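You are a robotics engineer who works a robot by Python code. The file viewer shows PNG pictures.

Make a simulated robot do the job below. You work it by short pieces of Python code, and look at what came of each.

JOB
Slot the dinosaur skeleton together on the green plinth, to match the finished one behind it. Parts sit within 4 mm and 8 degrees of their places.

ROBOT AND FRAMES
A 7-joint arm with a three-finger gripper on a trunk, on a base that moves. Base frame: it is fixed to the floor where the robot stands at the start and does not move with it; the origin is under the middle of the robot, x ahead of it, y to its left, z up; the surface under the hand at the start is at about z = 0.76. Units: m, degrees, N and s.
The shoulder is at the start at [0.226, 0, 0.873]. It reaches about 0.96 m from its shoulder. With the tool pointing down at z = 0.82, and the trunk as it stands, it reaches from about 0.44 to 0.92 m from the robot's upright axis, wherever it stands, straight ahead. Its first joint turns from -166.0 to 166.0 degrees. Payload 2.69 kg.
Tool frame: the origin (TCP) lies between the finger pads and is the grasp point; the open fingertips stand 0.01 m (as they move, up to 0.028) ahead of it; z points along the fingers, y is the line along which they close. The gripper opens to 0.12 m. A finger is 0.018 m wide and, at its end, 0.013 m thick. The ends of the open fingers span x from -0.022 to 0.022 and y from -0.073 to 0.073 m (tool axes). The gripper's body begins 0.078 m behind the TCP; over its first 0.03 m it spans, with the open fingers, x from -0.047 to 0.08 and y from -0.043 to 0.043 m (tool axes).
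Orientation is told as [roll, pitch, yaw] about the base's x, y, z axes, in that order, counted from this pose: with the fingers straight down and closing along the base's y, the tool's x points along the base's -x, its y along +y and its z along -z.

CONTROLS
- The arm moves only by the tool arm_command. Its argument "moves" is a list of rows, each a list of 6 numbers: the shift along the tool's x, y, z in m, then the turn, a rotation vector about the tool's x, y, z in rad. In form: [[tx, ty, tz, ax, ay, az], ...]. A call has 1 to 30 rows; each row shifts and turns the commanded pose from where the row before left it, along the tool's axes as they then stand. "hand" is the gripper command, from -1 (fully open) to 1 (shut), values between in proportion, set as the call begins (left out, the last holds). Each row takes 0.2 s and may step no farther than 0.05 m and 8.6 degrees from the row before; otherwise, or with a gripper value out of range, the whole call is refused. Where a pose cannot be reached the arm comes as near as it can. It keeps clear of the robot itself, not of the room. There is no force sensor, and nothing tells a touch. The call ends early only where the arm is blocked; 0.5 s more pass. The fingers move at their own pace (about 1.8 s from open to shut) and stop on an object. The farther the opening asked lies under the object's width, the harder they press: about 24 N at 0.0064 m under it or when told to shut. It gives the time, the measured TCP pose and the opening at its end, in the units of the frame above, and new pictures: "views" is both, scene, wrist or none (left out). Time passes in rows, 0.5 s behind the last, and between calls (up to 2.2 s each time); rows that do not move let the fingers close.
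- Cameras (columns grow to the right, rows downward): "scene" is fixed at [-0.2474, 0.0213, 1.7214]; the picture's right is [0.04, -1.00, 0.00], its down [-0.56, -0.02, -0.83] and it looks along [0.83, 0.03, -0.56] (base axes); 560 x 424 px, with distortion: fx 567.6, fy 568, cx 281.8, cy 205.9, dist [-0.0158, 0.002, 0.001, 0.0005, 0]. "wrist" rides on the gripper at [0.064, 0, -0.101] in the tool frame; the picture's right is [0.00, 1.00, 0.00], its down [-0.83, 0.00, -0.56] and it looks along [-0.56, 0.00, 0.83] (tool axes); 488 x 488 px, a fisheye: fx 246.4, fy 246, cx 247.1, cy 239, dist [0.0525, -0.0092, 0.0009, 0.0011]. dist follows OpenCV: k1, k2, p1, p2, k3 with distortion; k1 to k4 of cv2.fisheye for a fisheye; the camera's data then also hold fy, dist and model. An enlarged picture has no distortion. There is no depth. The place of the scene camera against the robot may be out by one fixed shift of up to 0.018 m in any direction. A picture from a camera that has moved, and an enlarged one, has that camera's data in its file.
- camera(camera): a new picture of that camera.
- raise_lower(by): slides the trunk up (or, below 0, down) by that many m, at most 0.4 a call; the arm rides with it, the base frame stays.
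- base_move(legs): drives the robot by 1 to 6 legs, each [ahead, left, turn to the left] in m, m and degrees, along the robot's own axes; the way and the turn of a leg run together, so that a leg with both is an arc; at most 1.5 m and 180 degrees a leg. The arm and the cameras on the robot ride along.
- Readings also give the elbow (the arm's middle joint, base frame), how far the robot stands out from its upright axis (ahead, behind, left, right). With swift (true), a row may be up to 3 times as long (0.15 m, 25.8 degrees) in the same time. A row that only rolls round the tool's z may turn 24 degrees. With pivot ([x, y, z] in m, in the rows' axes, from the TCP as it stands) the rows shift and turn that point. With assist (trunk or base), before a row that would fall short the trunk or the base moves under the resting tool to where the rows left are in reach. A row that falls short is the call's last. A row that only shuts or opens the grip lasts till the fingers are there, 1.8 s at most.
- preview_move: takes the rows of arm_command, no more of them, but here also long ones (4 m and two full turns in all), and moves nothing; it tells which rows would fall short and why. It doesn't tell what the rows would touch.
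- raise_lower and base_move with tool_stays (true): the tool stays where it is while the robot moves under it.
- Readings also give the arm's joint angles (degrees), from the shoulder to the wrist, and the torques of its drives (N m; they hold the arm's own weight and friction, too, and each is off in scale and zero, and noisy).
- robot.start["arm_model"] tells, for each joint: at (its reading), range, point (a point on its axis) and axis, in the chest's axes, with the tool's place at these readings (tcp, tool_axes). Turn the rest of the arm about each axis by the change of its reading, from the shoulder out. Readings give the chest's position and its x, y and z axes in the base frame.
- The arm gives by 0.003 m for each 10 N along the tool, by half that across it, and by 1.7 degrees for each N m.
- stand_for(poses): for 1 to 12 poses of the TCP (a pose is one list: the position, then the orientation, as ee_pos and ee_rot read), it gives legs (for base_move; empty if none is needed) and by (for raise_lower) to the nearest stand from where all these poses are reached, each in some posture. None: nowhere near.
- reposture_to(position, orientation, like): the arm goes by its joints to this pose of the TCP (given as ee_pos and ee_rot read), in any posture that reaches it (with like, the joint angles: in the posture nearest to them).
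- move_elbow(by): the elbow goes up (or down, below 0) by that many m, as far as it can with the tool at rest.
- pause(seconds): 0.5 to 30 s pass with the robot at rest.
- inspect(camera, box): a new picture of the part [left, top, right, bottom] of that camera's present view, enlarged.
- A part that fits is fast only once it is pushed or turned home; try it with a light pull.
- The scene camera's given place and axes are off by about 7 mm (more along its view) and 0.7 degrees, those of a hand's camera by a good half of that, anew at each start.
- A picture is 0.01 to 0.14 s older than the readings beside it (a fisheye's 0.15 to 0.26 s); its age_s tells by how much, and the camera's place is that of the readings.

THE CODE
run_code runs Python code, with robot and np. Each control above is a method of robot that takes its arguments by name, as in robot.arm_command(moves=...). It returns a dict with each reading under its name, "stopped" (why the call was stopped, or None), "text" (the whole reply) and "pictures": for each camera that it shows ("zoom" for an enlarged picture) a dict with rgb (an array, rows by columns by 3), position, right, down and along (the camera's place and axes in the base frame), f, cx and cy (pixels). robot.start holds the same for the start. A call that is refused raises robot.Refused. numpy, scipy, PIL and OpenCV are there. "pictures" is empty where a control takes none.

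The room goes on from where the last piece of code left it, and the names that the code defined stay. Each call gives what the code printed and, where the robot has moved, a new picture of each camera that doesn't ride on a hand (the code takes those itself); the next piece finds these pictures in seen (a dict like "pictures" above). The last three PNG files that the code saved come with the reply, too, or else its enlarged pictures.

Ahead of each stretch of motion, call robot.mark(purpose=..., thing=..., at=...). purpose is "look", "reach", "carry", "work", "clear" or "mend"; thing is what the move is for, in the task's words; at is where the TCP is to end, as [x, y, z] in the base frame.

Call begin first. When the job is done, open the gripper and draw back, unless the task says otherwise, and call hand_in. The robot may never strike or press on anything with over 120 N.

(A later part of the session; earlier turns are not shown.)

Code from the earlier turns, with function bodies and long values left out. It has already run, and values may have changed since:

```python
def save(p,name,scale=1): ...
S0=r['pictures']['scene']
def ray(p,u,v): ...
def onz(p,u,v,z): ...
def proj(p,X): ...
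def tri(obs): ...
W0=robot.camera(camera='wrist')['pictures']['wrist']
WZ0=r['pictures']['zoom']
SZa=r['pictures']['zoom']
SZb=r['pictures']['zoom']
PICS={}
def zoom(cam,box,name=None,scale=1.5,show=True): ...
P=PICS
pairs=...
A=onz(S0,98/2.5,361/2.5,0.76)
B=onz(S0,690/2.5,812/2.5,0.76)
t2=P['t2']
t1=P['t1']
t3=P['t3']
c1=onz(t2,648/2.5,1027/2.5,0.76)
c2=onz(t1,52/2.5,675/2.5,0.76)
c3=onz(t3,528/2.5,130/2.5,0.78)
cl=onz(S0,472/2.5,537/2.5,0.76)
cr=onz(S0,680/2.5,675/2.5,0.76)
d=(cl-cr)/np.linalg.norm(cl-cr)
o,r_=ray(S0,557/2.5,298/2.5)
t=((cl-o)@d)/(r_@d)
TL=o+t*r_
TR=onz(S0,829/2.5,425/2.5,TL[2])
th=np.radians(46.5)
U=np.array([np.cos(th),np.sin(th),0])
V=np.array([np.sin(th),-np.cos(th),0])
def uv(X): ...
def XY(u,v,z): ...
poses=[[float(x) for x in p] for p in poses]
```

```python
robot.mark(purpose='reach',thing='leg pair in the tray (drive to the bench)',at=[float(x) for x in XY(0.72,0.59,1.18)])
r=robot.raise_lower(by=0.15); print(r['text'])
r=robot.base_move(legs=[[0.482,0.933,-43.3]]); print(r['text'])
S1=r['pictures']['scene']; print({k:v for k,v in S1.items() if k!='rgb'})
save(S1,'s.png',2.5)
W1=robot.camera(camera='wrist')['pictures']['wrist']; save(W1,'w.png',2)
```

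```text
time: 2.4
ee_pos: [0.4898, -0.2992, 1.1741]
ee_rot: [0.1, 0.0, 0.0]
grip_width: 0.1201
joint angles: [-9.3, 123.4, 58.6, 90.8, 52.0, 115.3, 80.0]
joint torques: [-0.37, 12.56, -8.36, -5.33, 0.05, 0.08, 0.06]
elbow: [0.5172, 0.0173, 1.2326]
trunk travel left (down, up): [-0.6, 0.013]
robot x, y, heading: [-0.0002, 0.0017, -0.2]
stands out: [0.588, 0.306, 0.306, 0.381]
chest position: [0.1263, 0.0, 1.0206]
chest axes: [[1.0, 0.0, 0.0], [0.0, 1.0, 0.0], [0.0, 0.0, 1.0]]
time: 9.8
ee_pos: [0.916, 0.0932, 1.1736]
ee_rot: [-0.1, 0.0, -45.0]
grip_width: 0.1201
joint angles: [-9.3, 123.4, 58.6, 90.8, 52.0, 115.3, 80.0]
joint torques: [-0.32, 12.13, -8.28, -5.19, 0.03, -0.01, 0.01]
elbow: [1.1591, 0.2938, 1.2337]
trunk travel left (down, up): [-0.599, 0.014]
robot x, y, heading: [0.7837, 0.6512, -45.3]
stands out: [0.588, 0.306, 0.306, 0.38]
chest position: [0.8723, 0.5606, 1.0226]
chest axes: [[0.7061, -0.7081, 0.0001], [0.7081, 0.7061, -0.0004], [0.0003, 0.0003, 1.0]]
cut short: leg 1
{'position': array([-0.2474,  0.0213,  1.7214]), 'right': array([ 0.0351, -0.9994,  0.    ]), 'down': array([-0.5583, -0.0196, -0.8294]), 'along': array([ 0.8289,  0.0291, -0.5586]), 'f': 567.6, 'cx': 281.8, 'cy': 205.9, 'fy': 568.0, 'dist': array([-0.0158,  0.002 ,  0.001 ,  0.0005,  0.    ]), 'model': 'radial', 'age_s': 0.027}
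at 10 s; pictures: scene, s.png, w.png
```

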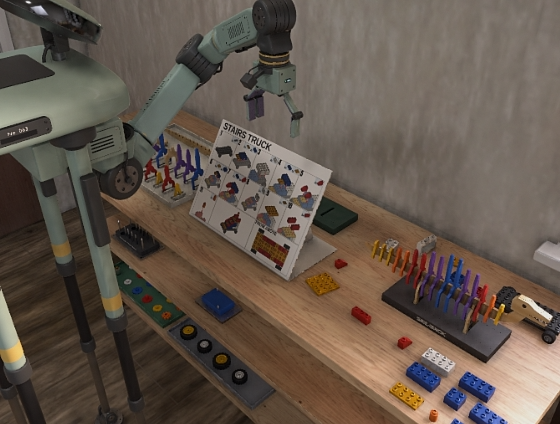

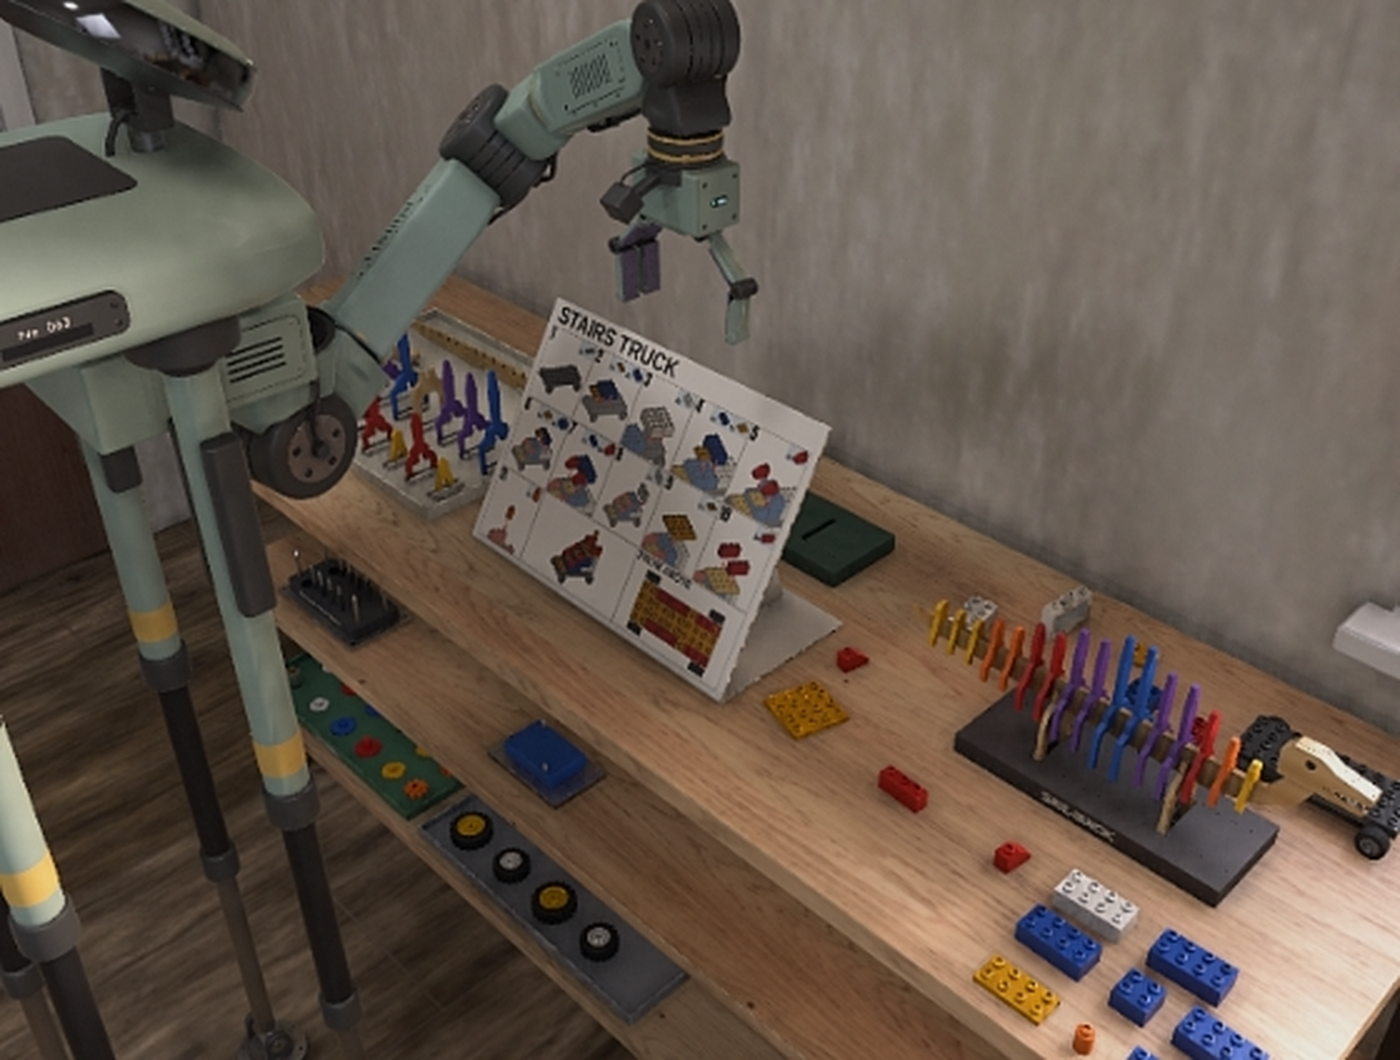

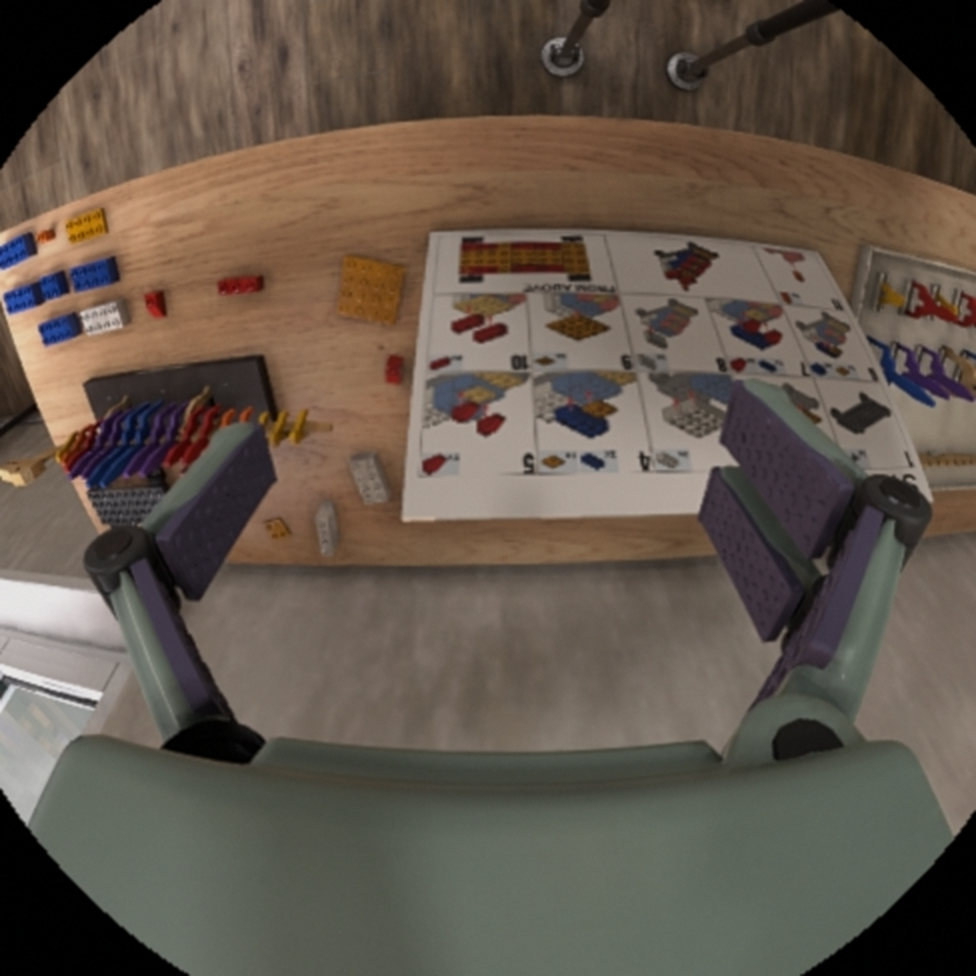

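```python
print({k:v for k,v in r.items() if k not in('pictures','text')})
PICS.update(S1=S1,W1=W1)
a=zoom('scene',[366,232,460,302],'n1',2.5)
b=zoom('scene',[420,252,514,322],'n2',2.5)
c=zoom('scene',[468,272,560,342],'n3',2.5)
d=zoom('scene',[280,170,374,240],'n4',2.5,show=False)
e=zoom('scene',[376,270,520,372],'n5',2.5,show=False)
```

```text
{'stopped': None, 'time': 9.8, 'ee_pos': [0.916, 0.0932, 1.1736], 'ee_rot': [-0.1, 0.0, -45.0], 'grip_width': 0.1201, 'joint angles': [-9.3, 123.4, 58.6, 90.8, 52.0, 115.3, 80.0], 'joint torques': [-0.32, 12.13, -8.28, -5.19, 0.03, -0.01, 0.01], 'elbow': [1.1591, 0.2938, 1.2337], 'trunk travel left (down, up)': [-0.599, 0.014], 'robot x, y, heading': [0.7837, 0.6512, -45.3], 'stands out': [0.588, 0.306, 0.306, 0.38], 'chest position': [0.8723, 0.5606, 1.0226], 'chest axes': [[0.7061, -0.7081, 0.0001], [0.7081, 0.7061, -0.0004], [0.0003, 0.0003, 1.0]], 'cut short': 'leg 1'}
at 10 s; pictures: n1.png, n2.png, n3.png
```

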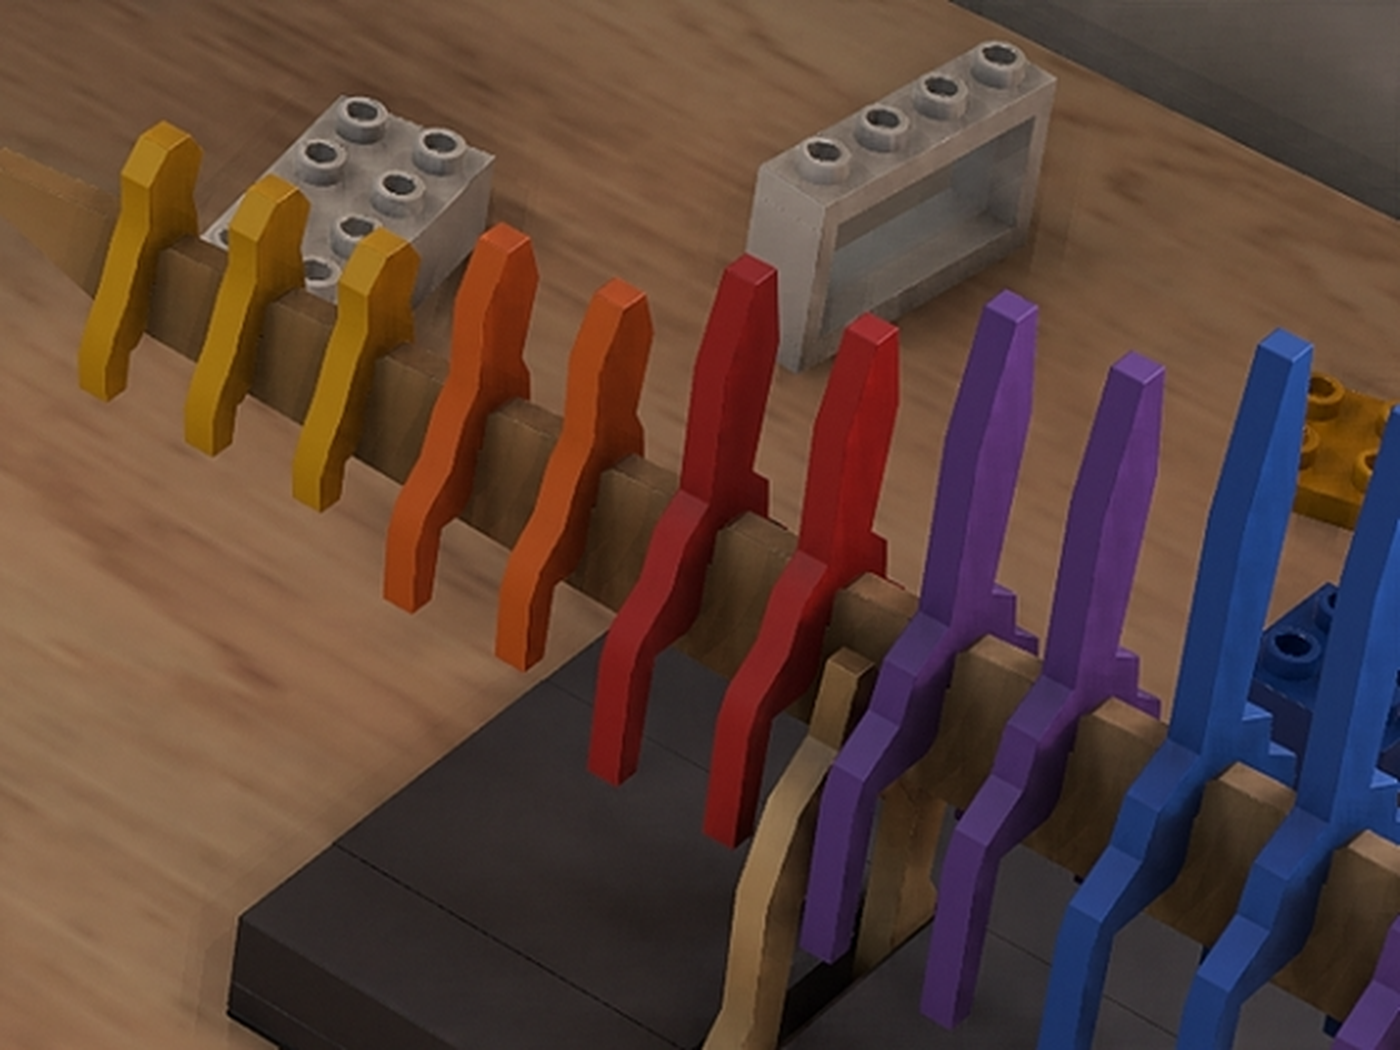

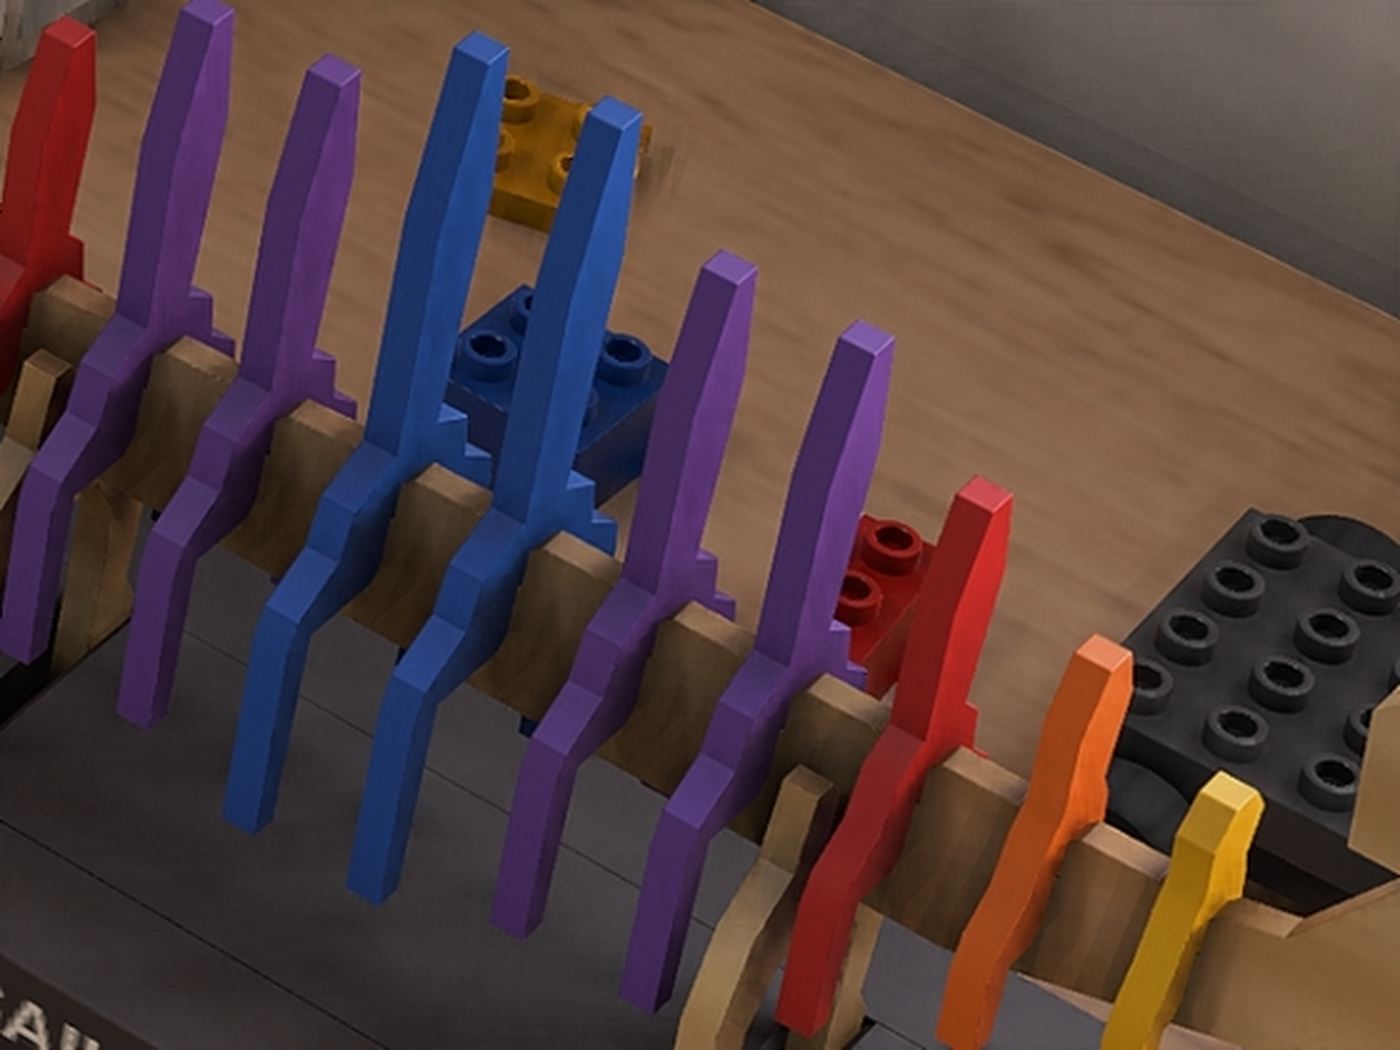

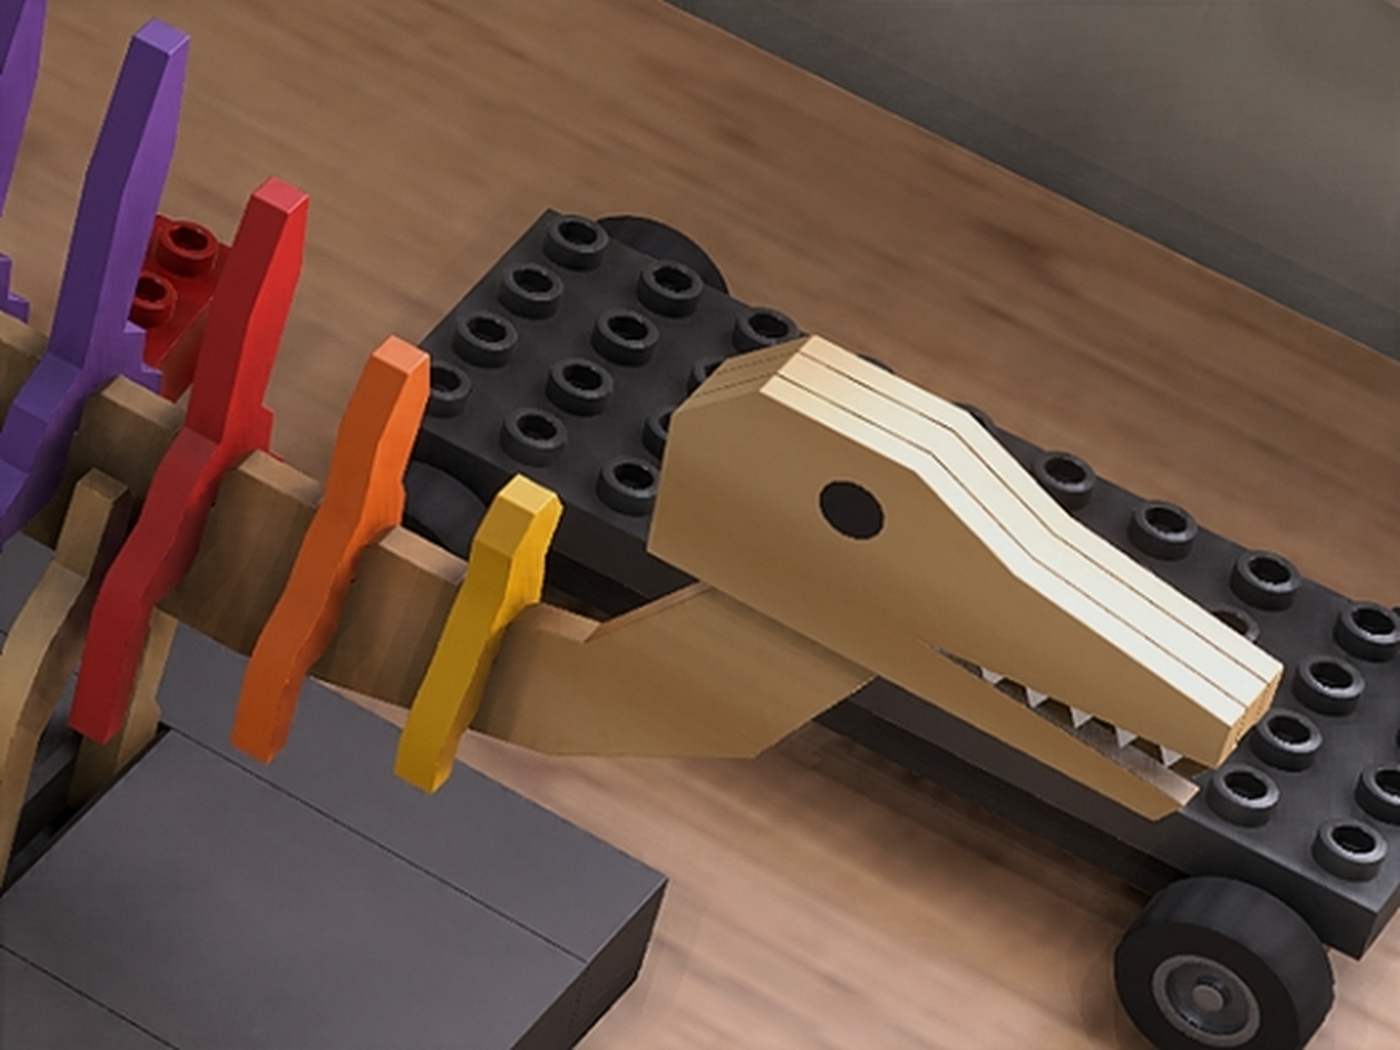

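```python
save(P['n4'],'n4.png',2.5); save(P['n5'],'n5.png',2.5)
a=zoom('wrist',[0,160,180,290],'w1',2.5)
```

```text
at 10 s; pictures: n4.png, n5.png, w1.png
```

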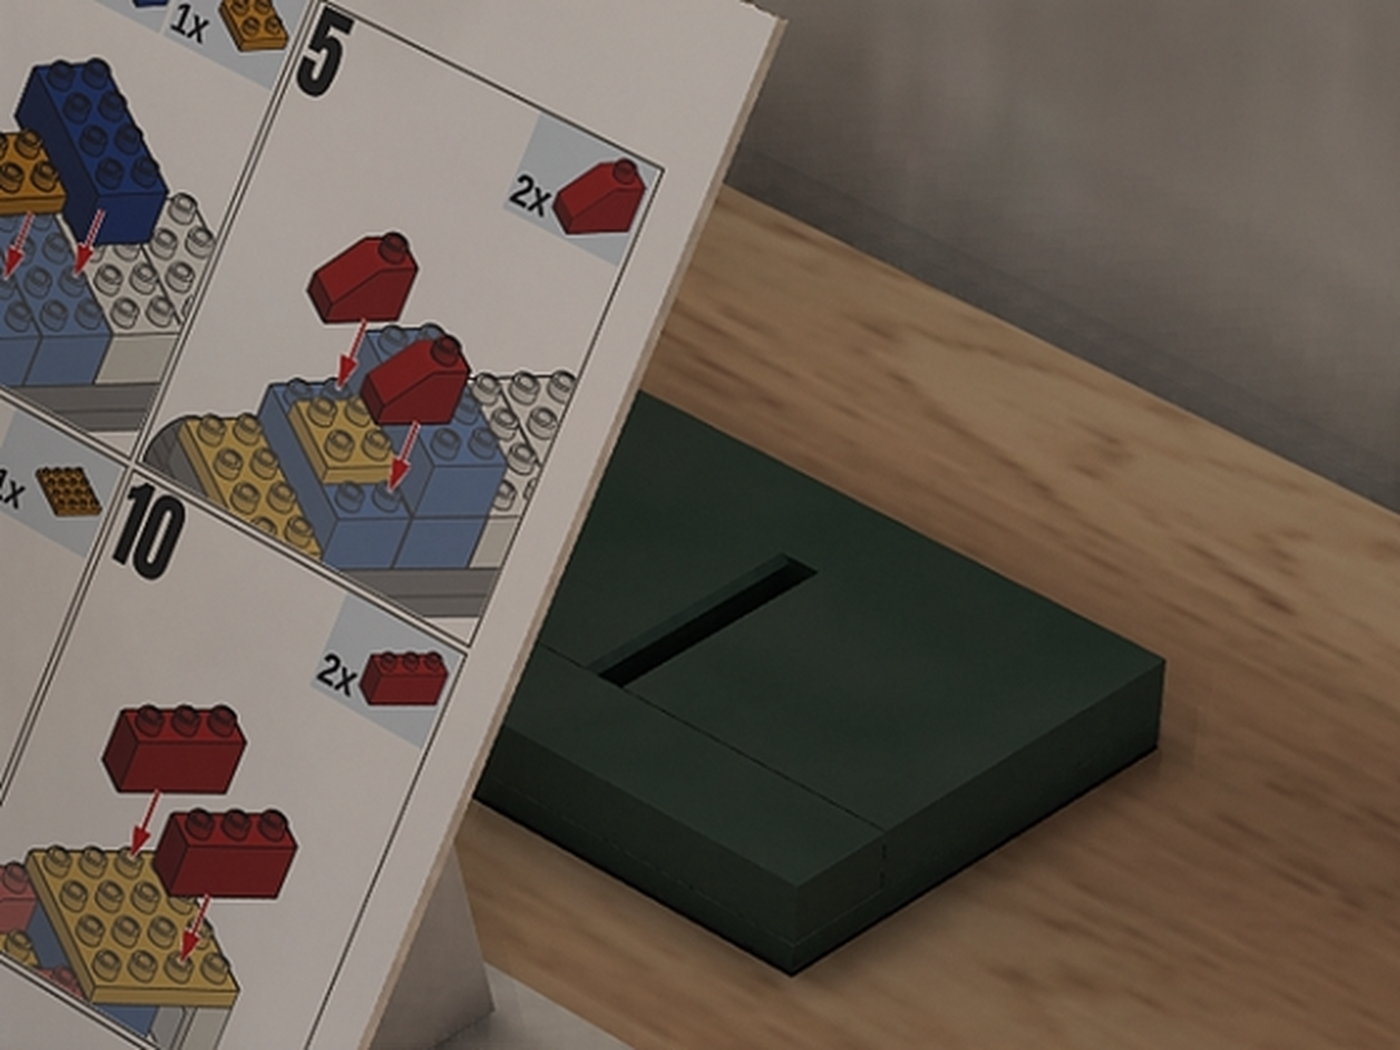

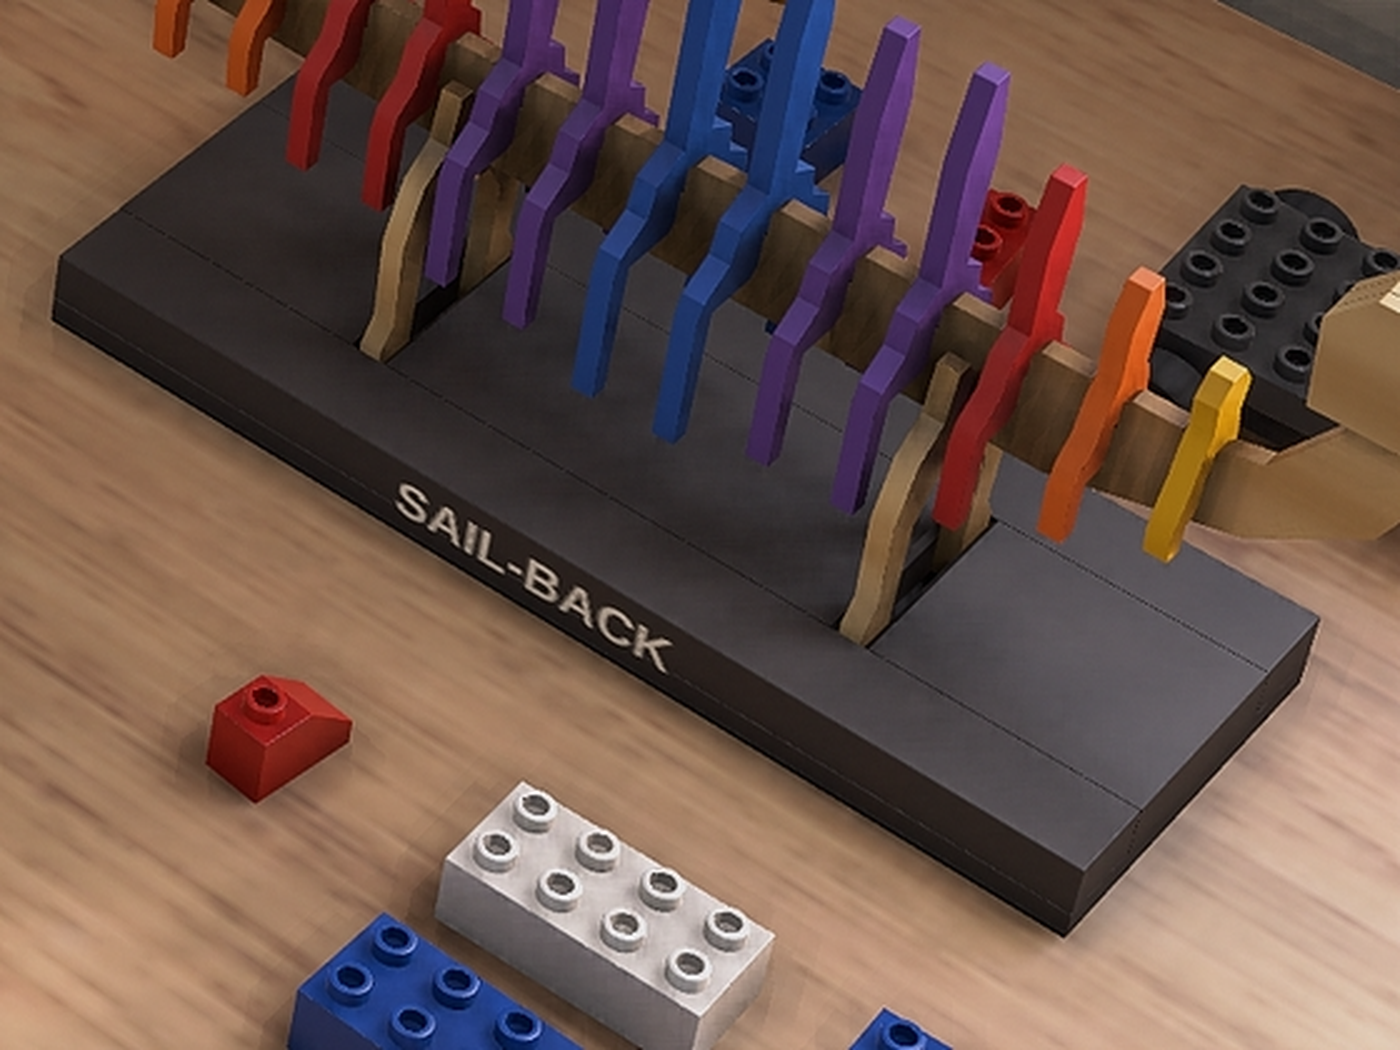

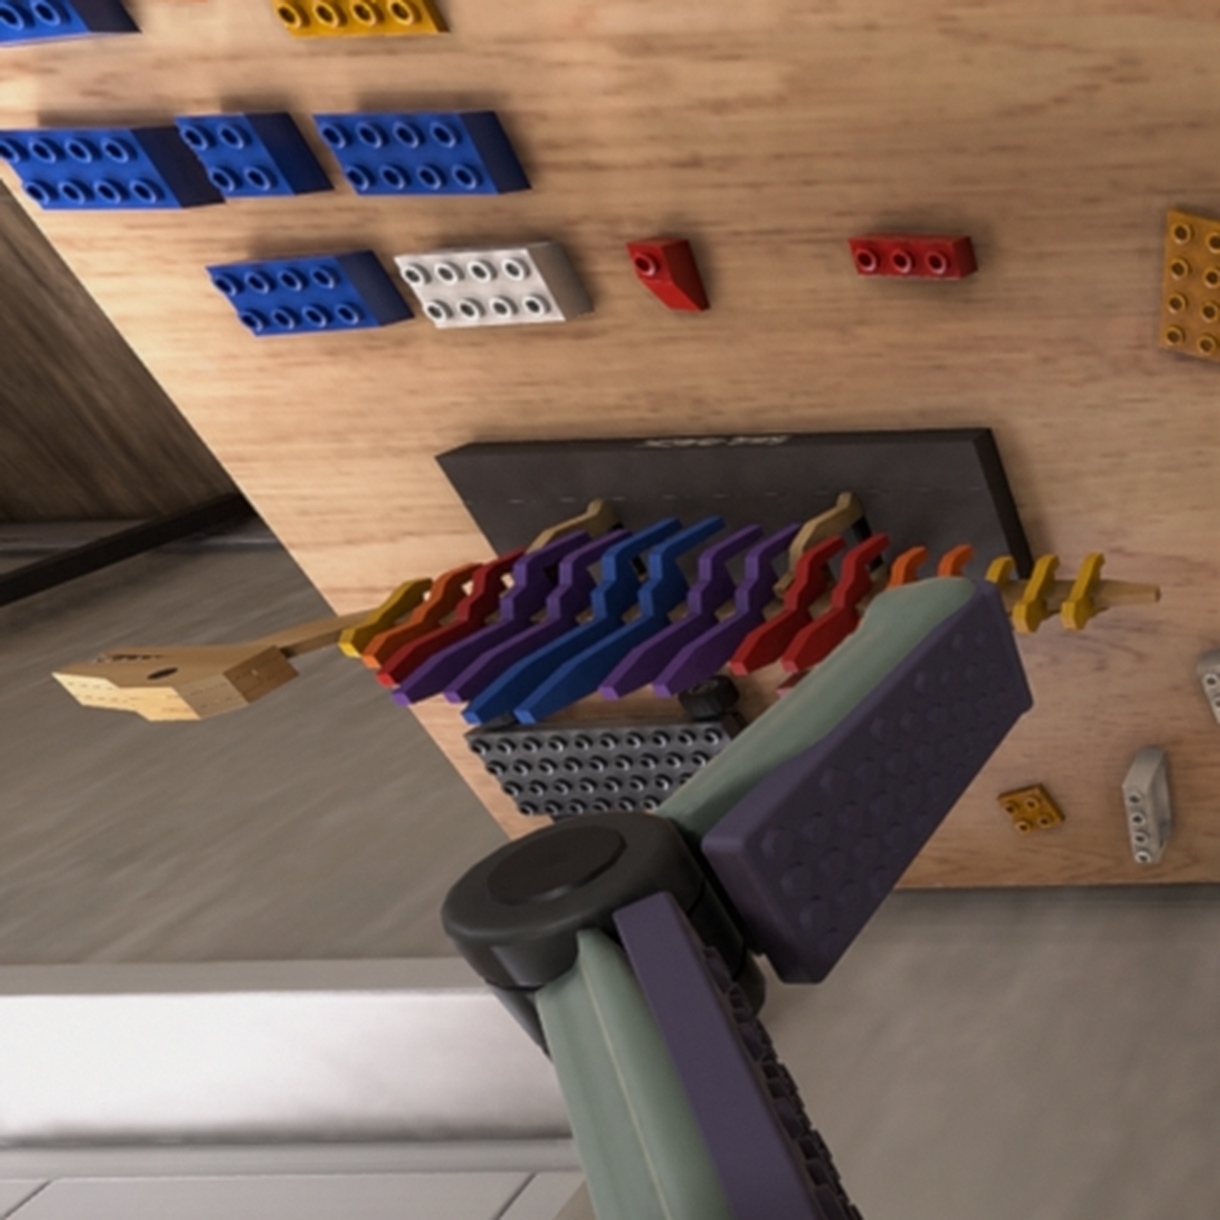

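```python
src=r'''
import numpy as np, cv2, pickle
from PIL import Image, ImageDraw
from scipy.spatial.transform import Rotation as Rot, Slerp
from scipy.optimize import least_squares
TH=-43.5
RW=Rot.from_euler('z',TH,degrees=True).as_matrix()   # work frame -> base frame (x ahead into the bench, y left)
R0=np.diag([-1.,1,-1])
def toolR(rpy): return Rot.from_euler('xyz',rpy,degrees=True).as_matrix()@R0
def rpyof(R): return Rot.from_matrix(R@R0.T).as_euler('xyz',degrees=True)
def meas(r): return RW.T@np.array(r['ee_pos']), RW.T@toolR(r['ee_rot'])
def camW(p):
    R=np.stack([p['right'],p['down'],p['along']],1); u,s,vt=np.linalg.svd(R); R=u@vt
    return RW.T@np.array(p['position']), RW.T@R
def rv(v): return Rot.from_rotvec(v).as_matrix()
'''
exec(src)
for p,rr in ((W0,robot.start),(W1,r)):
    t,R=meas(rr); c,C=camW(p)
    print(R.T@(c-t)); print(R.T@C)
print(meas(r)[0],rpyof(meas(r)[1]))
a=zoom('wrist',[345,180,435,330],'fr',2.5)
b=zoom('wrist',[60,200,160,310],'fl',2.5)
c=zoom('scene',[228,55,322,145],'gs',2.5)
```

```text
[ 0.0632  0.0004 -0.101 ]
[[ 0.0042 -0.8319 -0.5548]
 [ 1.      0.0052 -0.0002]
 [ 0.0031 -0.5548  0.832 ]]
[ 0.0633  0.0002 -0.1024]
[[ 0.0027 -0.8318 -0.5551]
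 [ 1.      0.0016  0.0024]
 [-0.0011 -0.5551  0.8318]]
[0.6003 0.6981 1.1736] [-0.1  0.  -1.5]
at 10 s; pictures: fr.png, fl.png, gs.png
```

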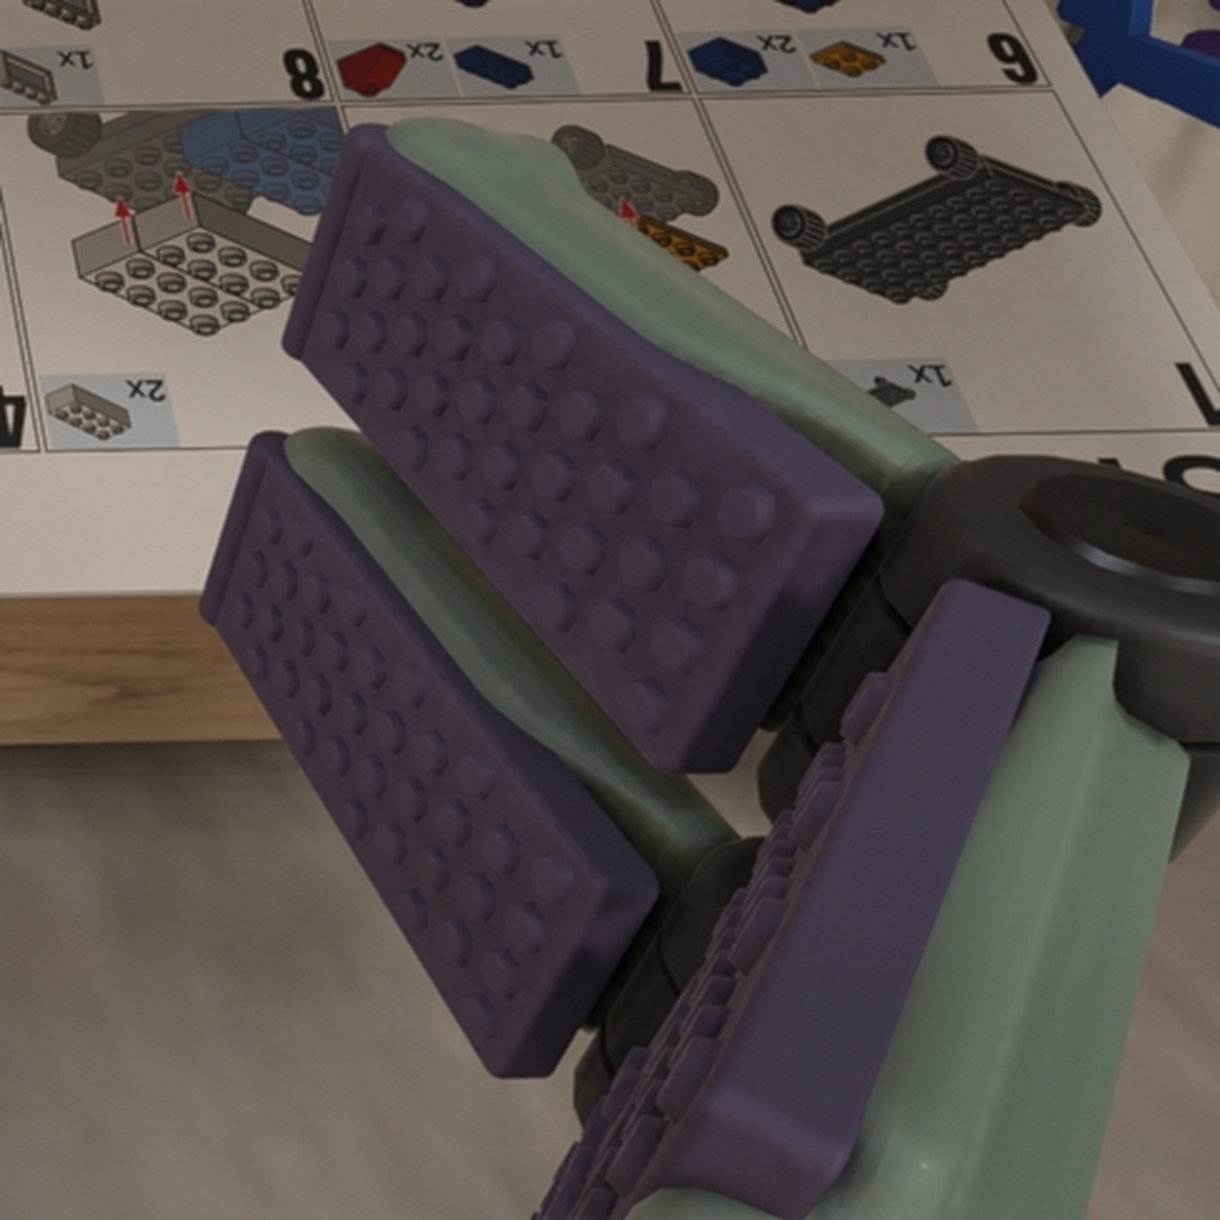

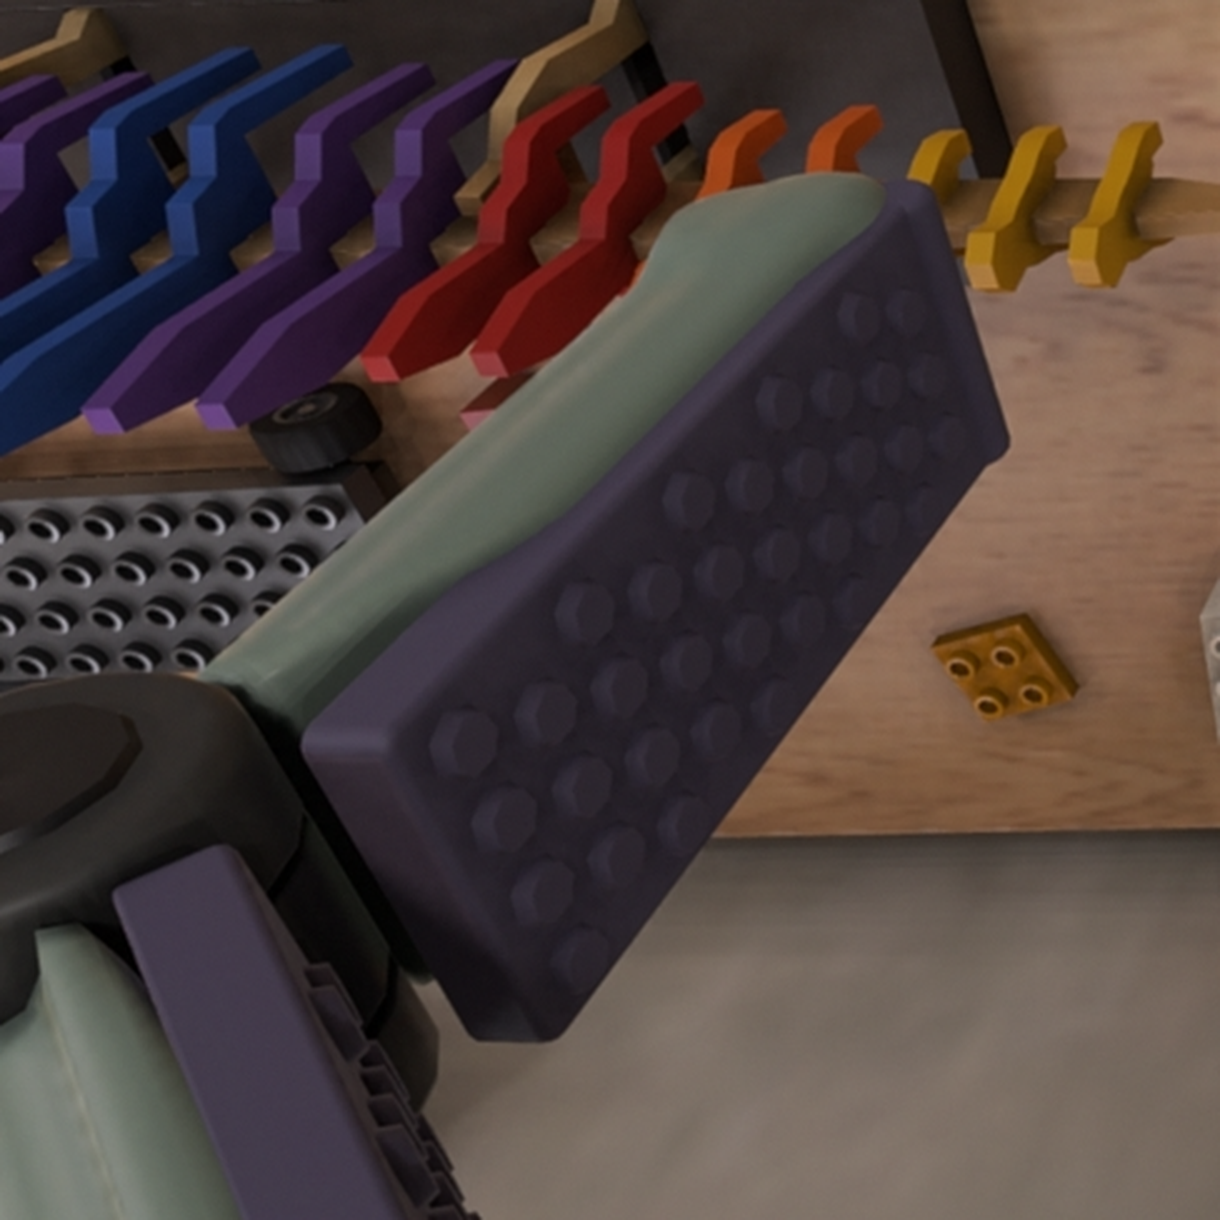

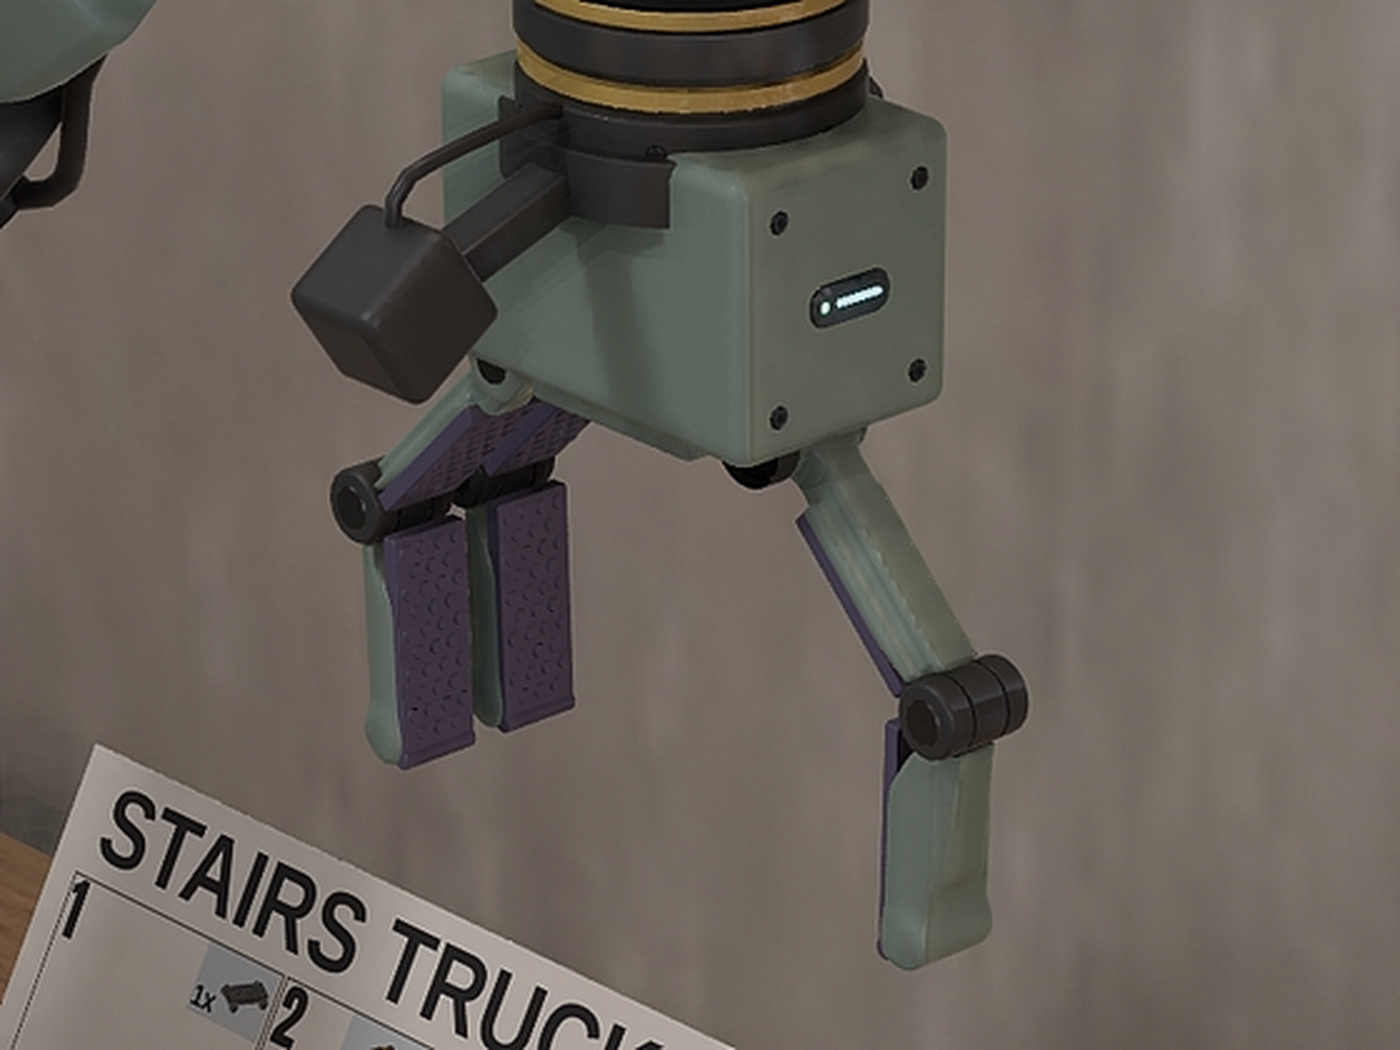

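```python
an=np.arctan2(0.555,0.8319)
C_nom=np.array([[0,-np.cos(an),-np.sin(an)],[1,0,0],[0,-np.sin(an),np.cos(an)]]); c_nom=np.array([0.0636,0,-0.1013])
def pin(p,c,C,X):
    Y=(np.atleast_2d(X)-c)@C
    return np.stack([Y[:,0]/Y[:,2]*p['f']+p['cx'],Y[:,1]/Y[:,2]*p['f']+p['cy']],1)
def up(u,v,s=2.5): return np.array([(u+0.5)/s-0.5,(v+0.5)/s-0.5])
for n in ('fr','fl','w1'): print(n,{k:v for k,v in P[n].items() if k!='rgb'})
def padpts(zb,w=0.06):
    return [('fr',(0.022,w,0.01),(352,130)),('fr',(0.004,w,0.01),(284,352)),('fr',(-0.004,w,0.01),(252,436)),('fr',(-0.022,w,0.01),(200,612)),
     ('fr',(0.022,w,zb),(822,503)),('fr',(0.004,w,zb),(660,768)),('fr',(-0.004,w,zb),(606,885)),('fr',(-0.022,w,zb),(490,1072)),
     ('fl',(0.009,-w,0.01),(932,187)),('fl',(-0.009,-w,0.01),(1010,445)),('fl',(0.009,-w,zb),(388,752)),('fl',(-0.009,-w,zb),(560,1037))]
def camz(p):
    # rotation of the zoom's axes against the full picture's
    return camW(W1)[1].T@camW(p)[1]
def res(x):
    c=c_nom+x[:3]; C=rv(x[3:6])@C_nom; out=[]
    for n,X,px in padpts(x[6]):
        out+=list(pin(P[n],c,C@camz(P[n]),np.array(X))[0]-up(*px))
    return np.r_[np.array(out)/3,x[:3]/0.004,x[3:6]/0.006]
s=least_squares(res,np.r_[np.zeros(6),-0.03],x_scale=0.001); print(s.x[:3],np.degrees(s.x[3:6]),s.x[6]); print((s.fun[:-6]*3).reshape(-1,2).round(1))
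```

```text
fr {'position': array([0.8715, 0.1382, 1.276 ]), 'right': array([ 0.7052,  0.709 , -0.0006]), 'down': array([ 0.59  , -0.5863,  0.5551]), 'along': array([ 0.3932, -0.3918, -0.8318]), 'f': 638.5, 'cx': -197.9, 'cy': 188.1, 'age_s': 0.228}
fl {'position': array([0.8715, 0.1382, 1.276 ]), 'right': array([ 0.7052,  0.709 , -0.0006]), 'down': array([ 0.59  , -0.5863,  0.5551]), 'along': array([ 0.3932, -0.3918, -0.8318]), 'f': 848.6, 'cx': 798.9, 'cy': 173.4, 'age_s': 0.228}
w1 {'position': array([0.8715, 0.1382, 1.276 ]), 'right': array([ 0.7052,  0.709 , -0.0006]), 'down': array([ 0.59  , -0.5863,  0.5551]), 'along': array([ 0.3932, -0.3918, -0.8318]), 'f': 397.5, 'cx': 598.4, 'cy': 279.5, 'age_s': 0.228}
[-0.001  -0.0001  0.004 ] [-0.0453  0.3965 -0.2713] -0.03692390878324708
[[ 2.  -4.8]
 [ 1.1 -3.5]
 [ 2.9 -1.6]
 [ 1.5 -0.4]
 [-2.8 -4.4]
 [-1.1  4.5]
 [-3.   0.5]
 [-1.6  7.6]
 [-3.6 -3.6]
 [-2.4  0.2]
 [ 2.9 -5.7]
 [ 4.   9.4]]
at 10 s; pictures: none, as the robot has not moved
```

```python
src2=r'''
class St: pass
def hand_of(w): return float(np.clip(1-w/0.06,-1,1))
def make_path(p0,Ra,wps,vmax=0.045,acc=0.018,blend=0.04,wmax=7.5,vend=None):
    """wps: list of (pos, R or None). Returns poses, one per row, on a blended path with a smooth speed."""
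    pts=[np.array(p0,float)]+[np.array(w[0],float) for w in wps]
    Rs=[Ra]
    for w in wps: Rs.append(Rs[-1] if w[1] is None else w[1])
    seg=[np.linalg.norm(pts[i+1]-pts[i]) for i in range(len(pts)-1)]
    dense=[(pts[0],0.)]
    for i in range(1,len(pts)):
        if i<len(pts)-1:
            b=wps[i-1][2] if len(wps[i-1])>2 else blend
            b1=min(b,seg[i-1]*(0.9 if i==1 else 0.5)); b2=min(b,seg[i]*(0.9 if i==len(pts)-2 else 0.5))
            fa=1-b1/max(seg[i-1],1e-9); fb=b2/max(seg[i],1e-9)
            A=pts[i-1]+(pts[i]-pts[i-1])*fa; B=pts[i]+(pts[i+1]-pts[i])*fb
            pl,sl=dense[-1]
            for t in np.linspace(0,1,30)[1:]: dense.append((pl+(A-pl)*t,sl+(i-1+fa-sl)*t))
            for t in np.linspace(0,1,20)[1:]: dense.append(((1-t)**2*A+2*t*(1-t)*pts[i]+t*t*B,(i-1+fa)*(1-t)+(i+fb)*t))
        else:
            pl,sl=dense[-1]
            for t in np.linspace(0,1,30)[1:]: dense.append((pl+(pts[i]-pl)*t,sl+(i-sl)*t))
    Pd=np.array([d[0] for d in dense]); Sd=np.clip([d[1] for d in dense],0,len(pts)-1)
    sl=Slerp(np.arange(len(pts)),Rot.from_matrix(np.array(Rs))); Rd=sl(Sd)
    dl=np.linalg.norm(np.diff(Pd,axis=0),axis=1); da=np.degrees((Rd[1:]*Rd[:-1].inv()).magnitude())
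    L=np.r_[0,np.cumsum(np.maximum(np.maximum(dl,da/wmax*vmax),1e-9))]; T=L[-1]
    n=1
    while True:
        k=np.arange(n); v=np.minimum(np.minimum((k+0.7)*acc,(n-k-0.3)*acc),vmax)
        if v.sum()>=T: break
        n+=1
    s=np.cumsum(v)/v.sum()*T
    out=[]
    for q in s:
        out.append((np.array([np.interp(q,L,Pd[:,j]) for j in range(3)]),sl(float(np.clip(np.interp(q,L,Sd),0,len(pts)-1))).as_matrix()))
    out[-1]=(pts[-1],Rs[-1])
    return out
def rows_of(p0,Ra,poses):
    rows=[]
    for p,R in poses:
        rows.append([float(x) for x in np.r_[Ra.T@(p-p0),Rot.from_matrix(Ra.T@R).as_rotvec()]]); p0,Ra=p,R
    return rows
def report(r):
    t,R=meas(r); st.r=r
    print('t',r['time'],'meas',t.round(4),rpyof(R).round(2),'| cmd',st.p.round(4),rpyof(st.R).round(2),'| grip',r['grip_width'],'stopped',r['stopped'])
    print('   q',r['joint angles'],'elbow',(RW.T@np.array(r['elbow'])).round(3),'trunk',r['trunk travel left (down, up)'],'tau',r['joint torques'])
    ex=[k for k in r if k not in ('stopped','text','time','ee_pos','ee_rot','grip_width','joint angles','joint torques','elbow','trunk travel left (down, up)','robot x, y, heading','stands out','chest position','chest axes','pictures')]
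    if ex: print('   EXTRA',{k:r[k] for k in ex})
def run_poses(poses,hand=None,pre=0,post=0):
    rows=[[0.]*6]*pre+rows_of(st.p,st.R,poses)+[[0.]*6]*post
    assert len(rows)<=30,len(rows)
    kw={} if hand is None else dict(hand=hand)
    r=robot.arm_command(moves=rows,**kw)
    if poses: st.p,st.R=poses[-1][0].copy(),poses[-1][1].copy()
    report(r); st.log.append((st.p.copy(),st.R.copy(),{k:v for k,v in r.items() if k!='pictures'}))
    return r
def go(wps,hand=None,pre=0,post=0,**kw): return run_poses(make_path(st.p,st.R,wps,**kw),hand,pre,post)
def prev(wps,**kw):
    poses=make_path(st.p,st.R,wps,**kw); r=robot.preview_move(moves=rows_of(st.p,st.R,poses)); print(len(poses),r['text']); return r
def mark(purpose,thing,at): robot.mark(purpose=purpose,thing=thing,at=[float(x) for x in RW@np.array(at,float)])
'''
exec(src2)
st=St(); st.p,st.R=meas(r); st.log=[]; st.r=r
st.R=toolR([0,0,-1.55])
D=toolR([0,0,0])
prev([((0.76,0.86,1.14),None,0.15),((0.80,1.08,1.10),D)])
prev([((0.76,0.86,1.14),None,0.15),((0.80,1.08,1.10),D),((0.71,1.26,0.97),D),((0.71,1.26,0.86),D)])
```

```text
13 every row is in reach
20 every row is in reach
at 10 s; pictures: scene
```

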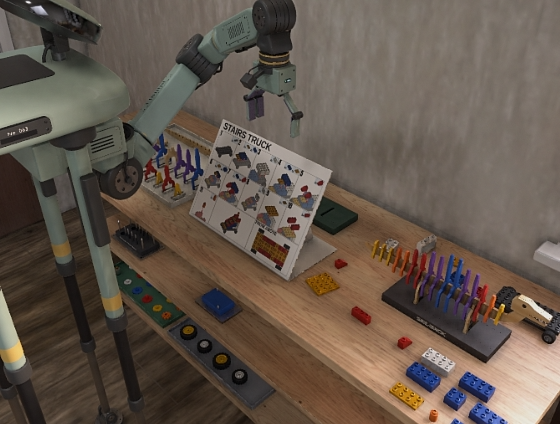

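```python
SH={}
def shoot(name,tiles=True):
    d=dict(full=robot.camera(camera='wrist')['pictures']['wrist'],tiles=[],r={k:v for k,v in st.r.items() if k!='pictures'},cmd=(st.p.copy(),st.R.copy()))
    if tiles:
        for v0 in (40,150,260):
            for u0 in (70,187,304):
                d['tiles'].append(robot.inspect(camera='wrist',box=[u0,v0,u0+117,v0+112])['pictures']['zoom'])
    SH[name]=d; return d
import time; t0=time.time()
shoot('s1'); print(time.time()-t0)
SH['s1']['tiles']+= [P['w1'],P['fr'],P['fl']]
SH['s0']=dict(full=W0,tiles=[WZ0,P['m1'],P['m2'],P['f1']],r={k:v for k,v in robot.start.items() if k!='pictures'},cmd=None)
mark('reach','first leg pair',(0.71,1.26,0.87))
r=go([((0.76,0.86,1.14),None,0.15),((0.80,1.08,1.10),D)],hand=hand_of(0.028))
d=shoot('s2'); save(d['full'],'w.png',2.5)
```

```text
19.09382438659668
t 12.9 meas [0.803  1.0791 1.0991] [-0.1  0.  -0.2] | cmd [0.8  1.08 1.1 ] [0. 0. 0.] | grip 0.0282 stopped None
   q [-60.2, 110.9, 62.2, 90.1, 66.6, 115.7, 138.1] elbow [0.545 1.267 1.167] trunk [-0.599, 0.014] tau [-0.09, 16.0, -9.2, -3.61, 0.17, -0.04, 0.0]
   EXTRA {"joints allow a turn about the tool's z of": [30.0, -310.0]}
at 13 s; pictures: scene, w.png
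```

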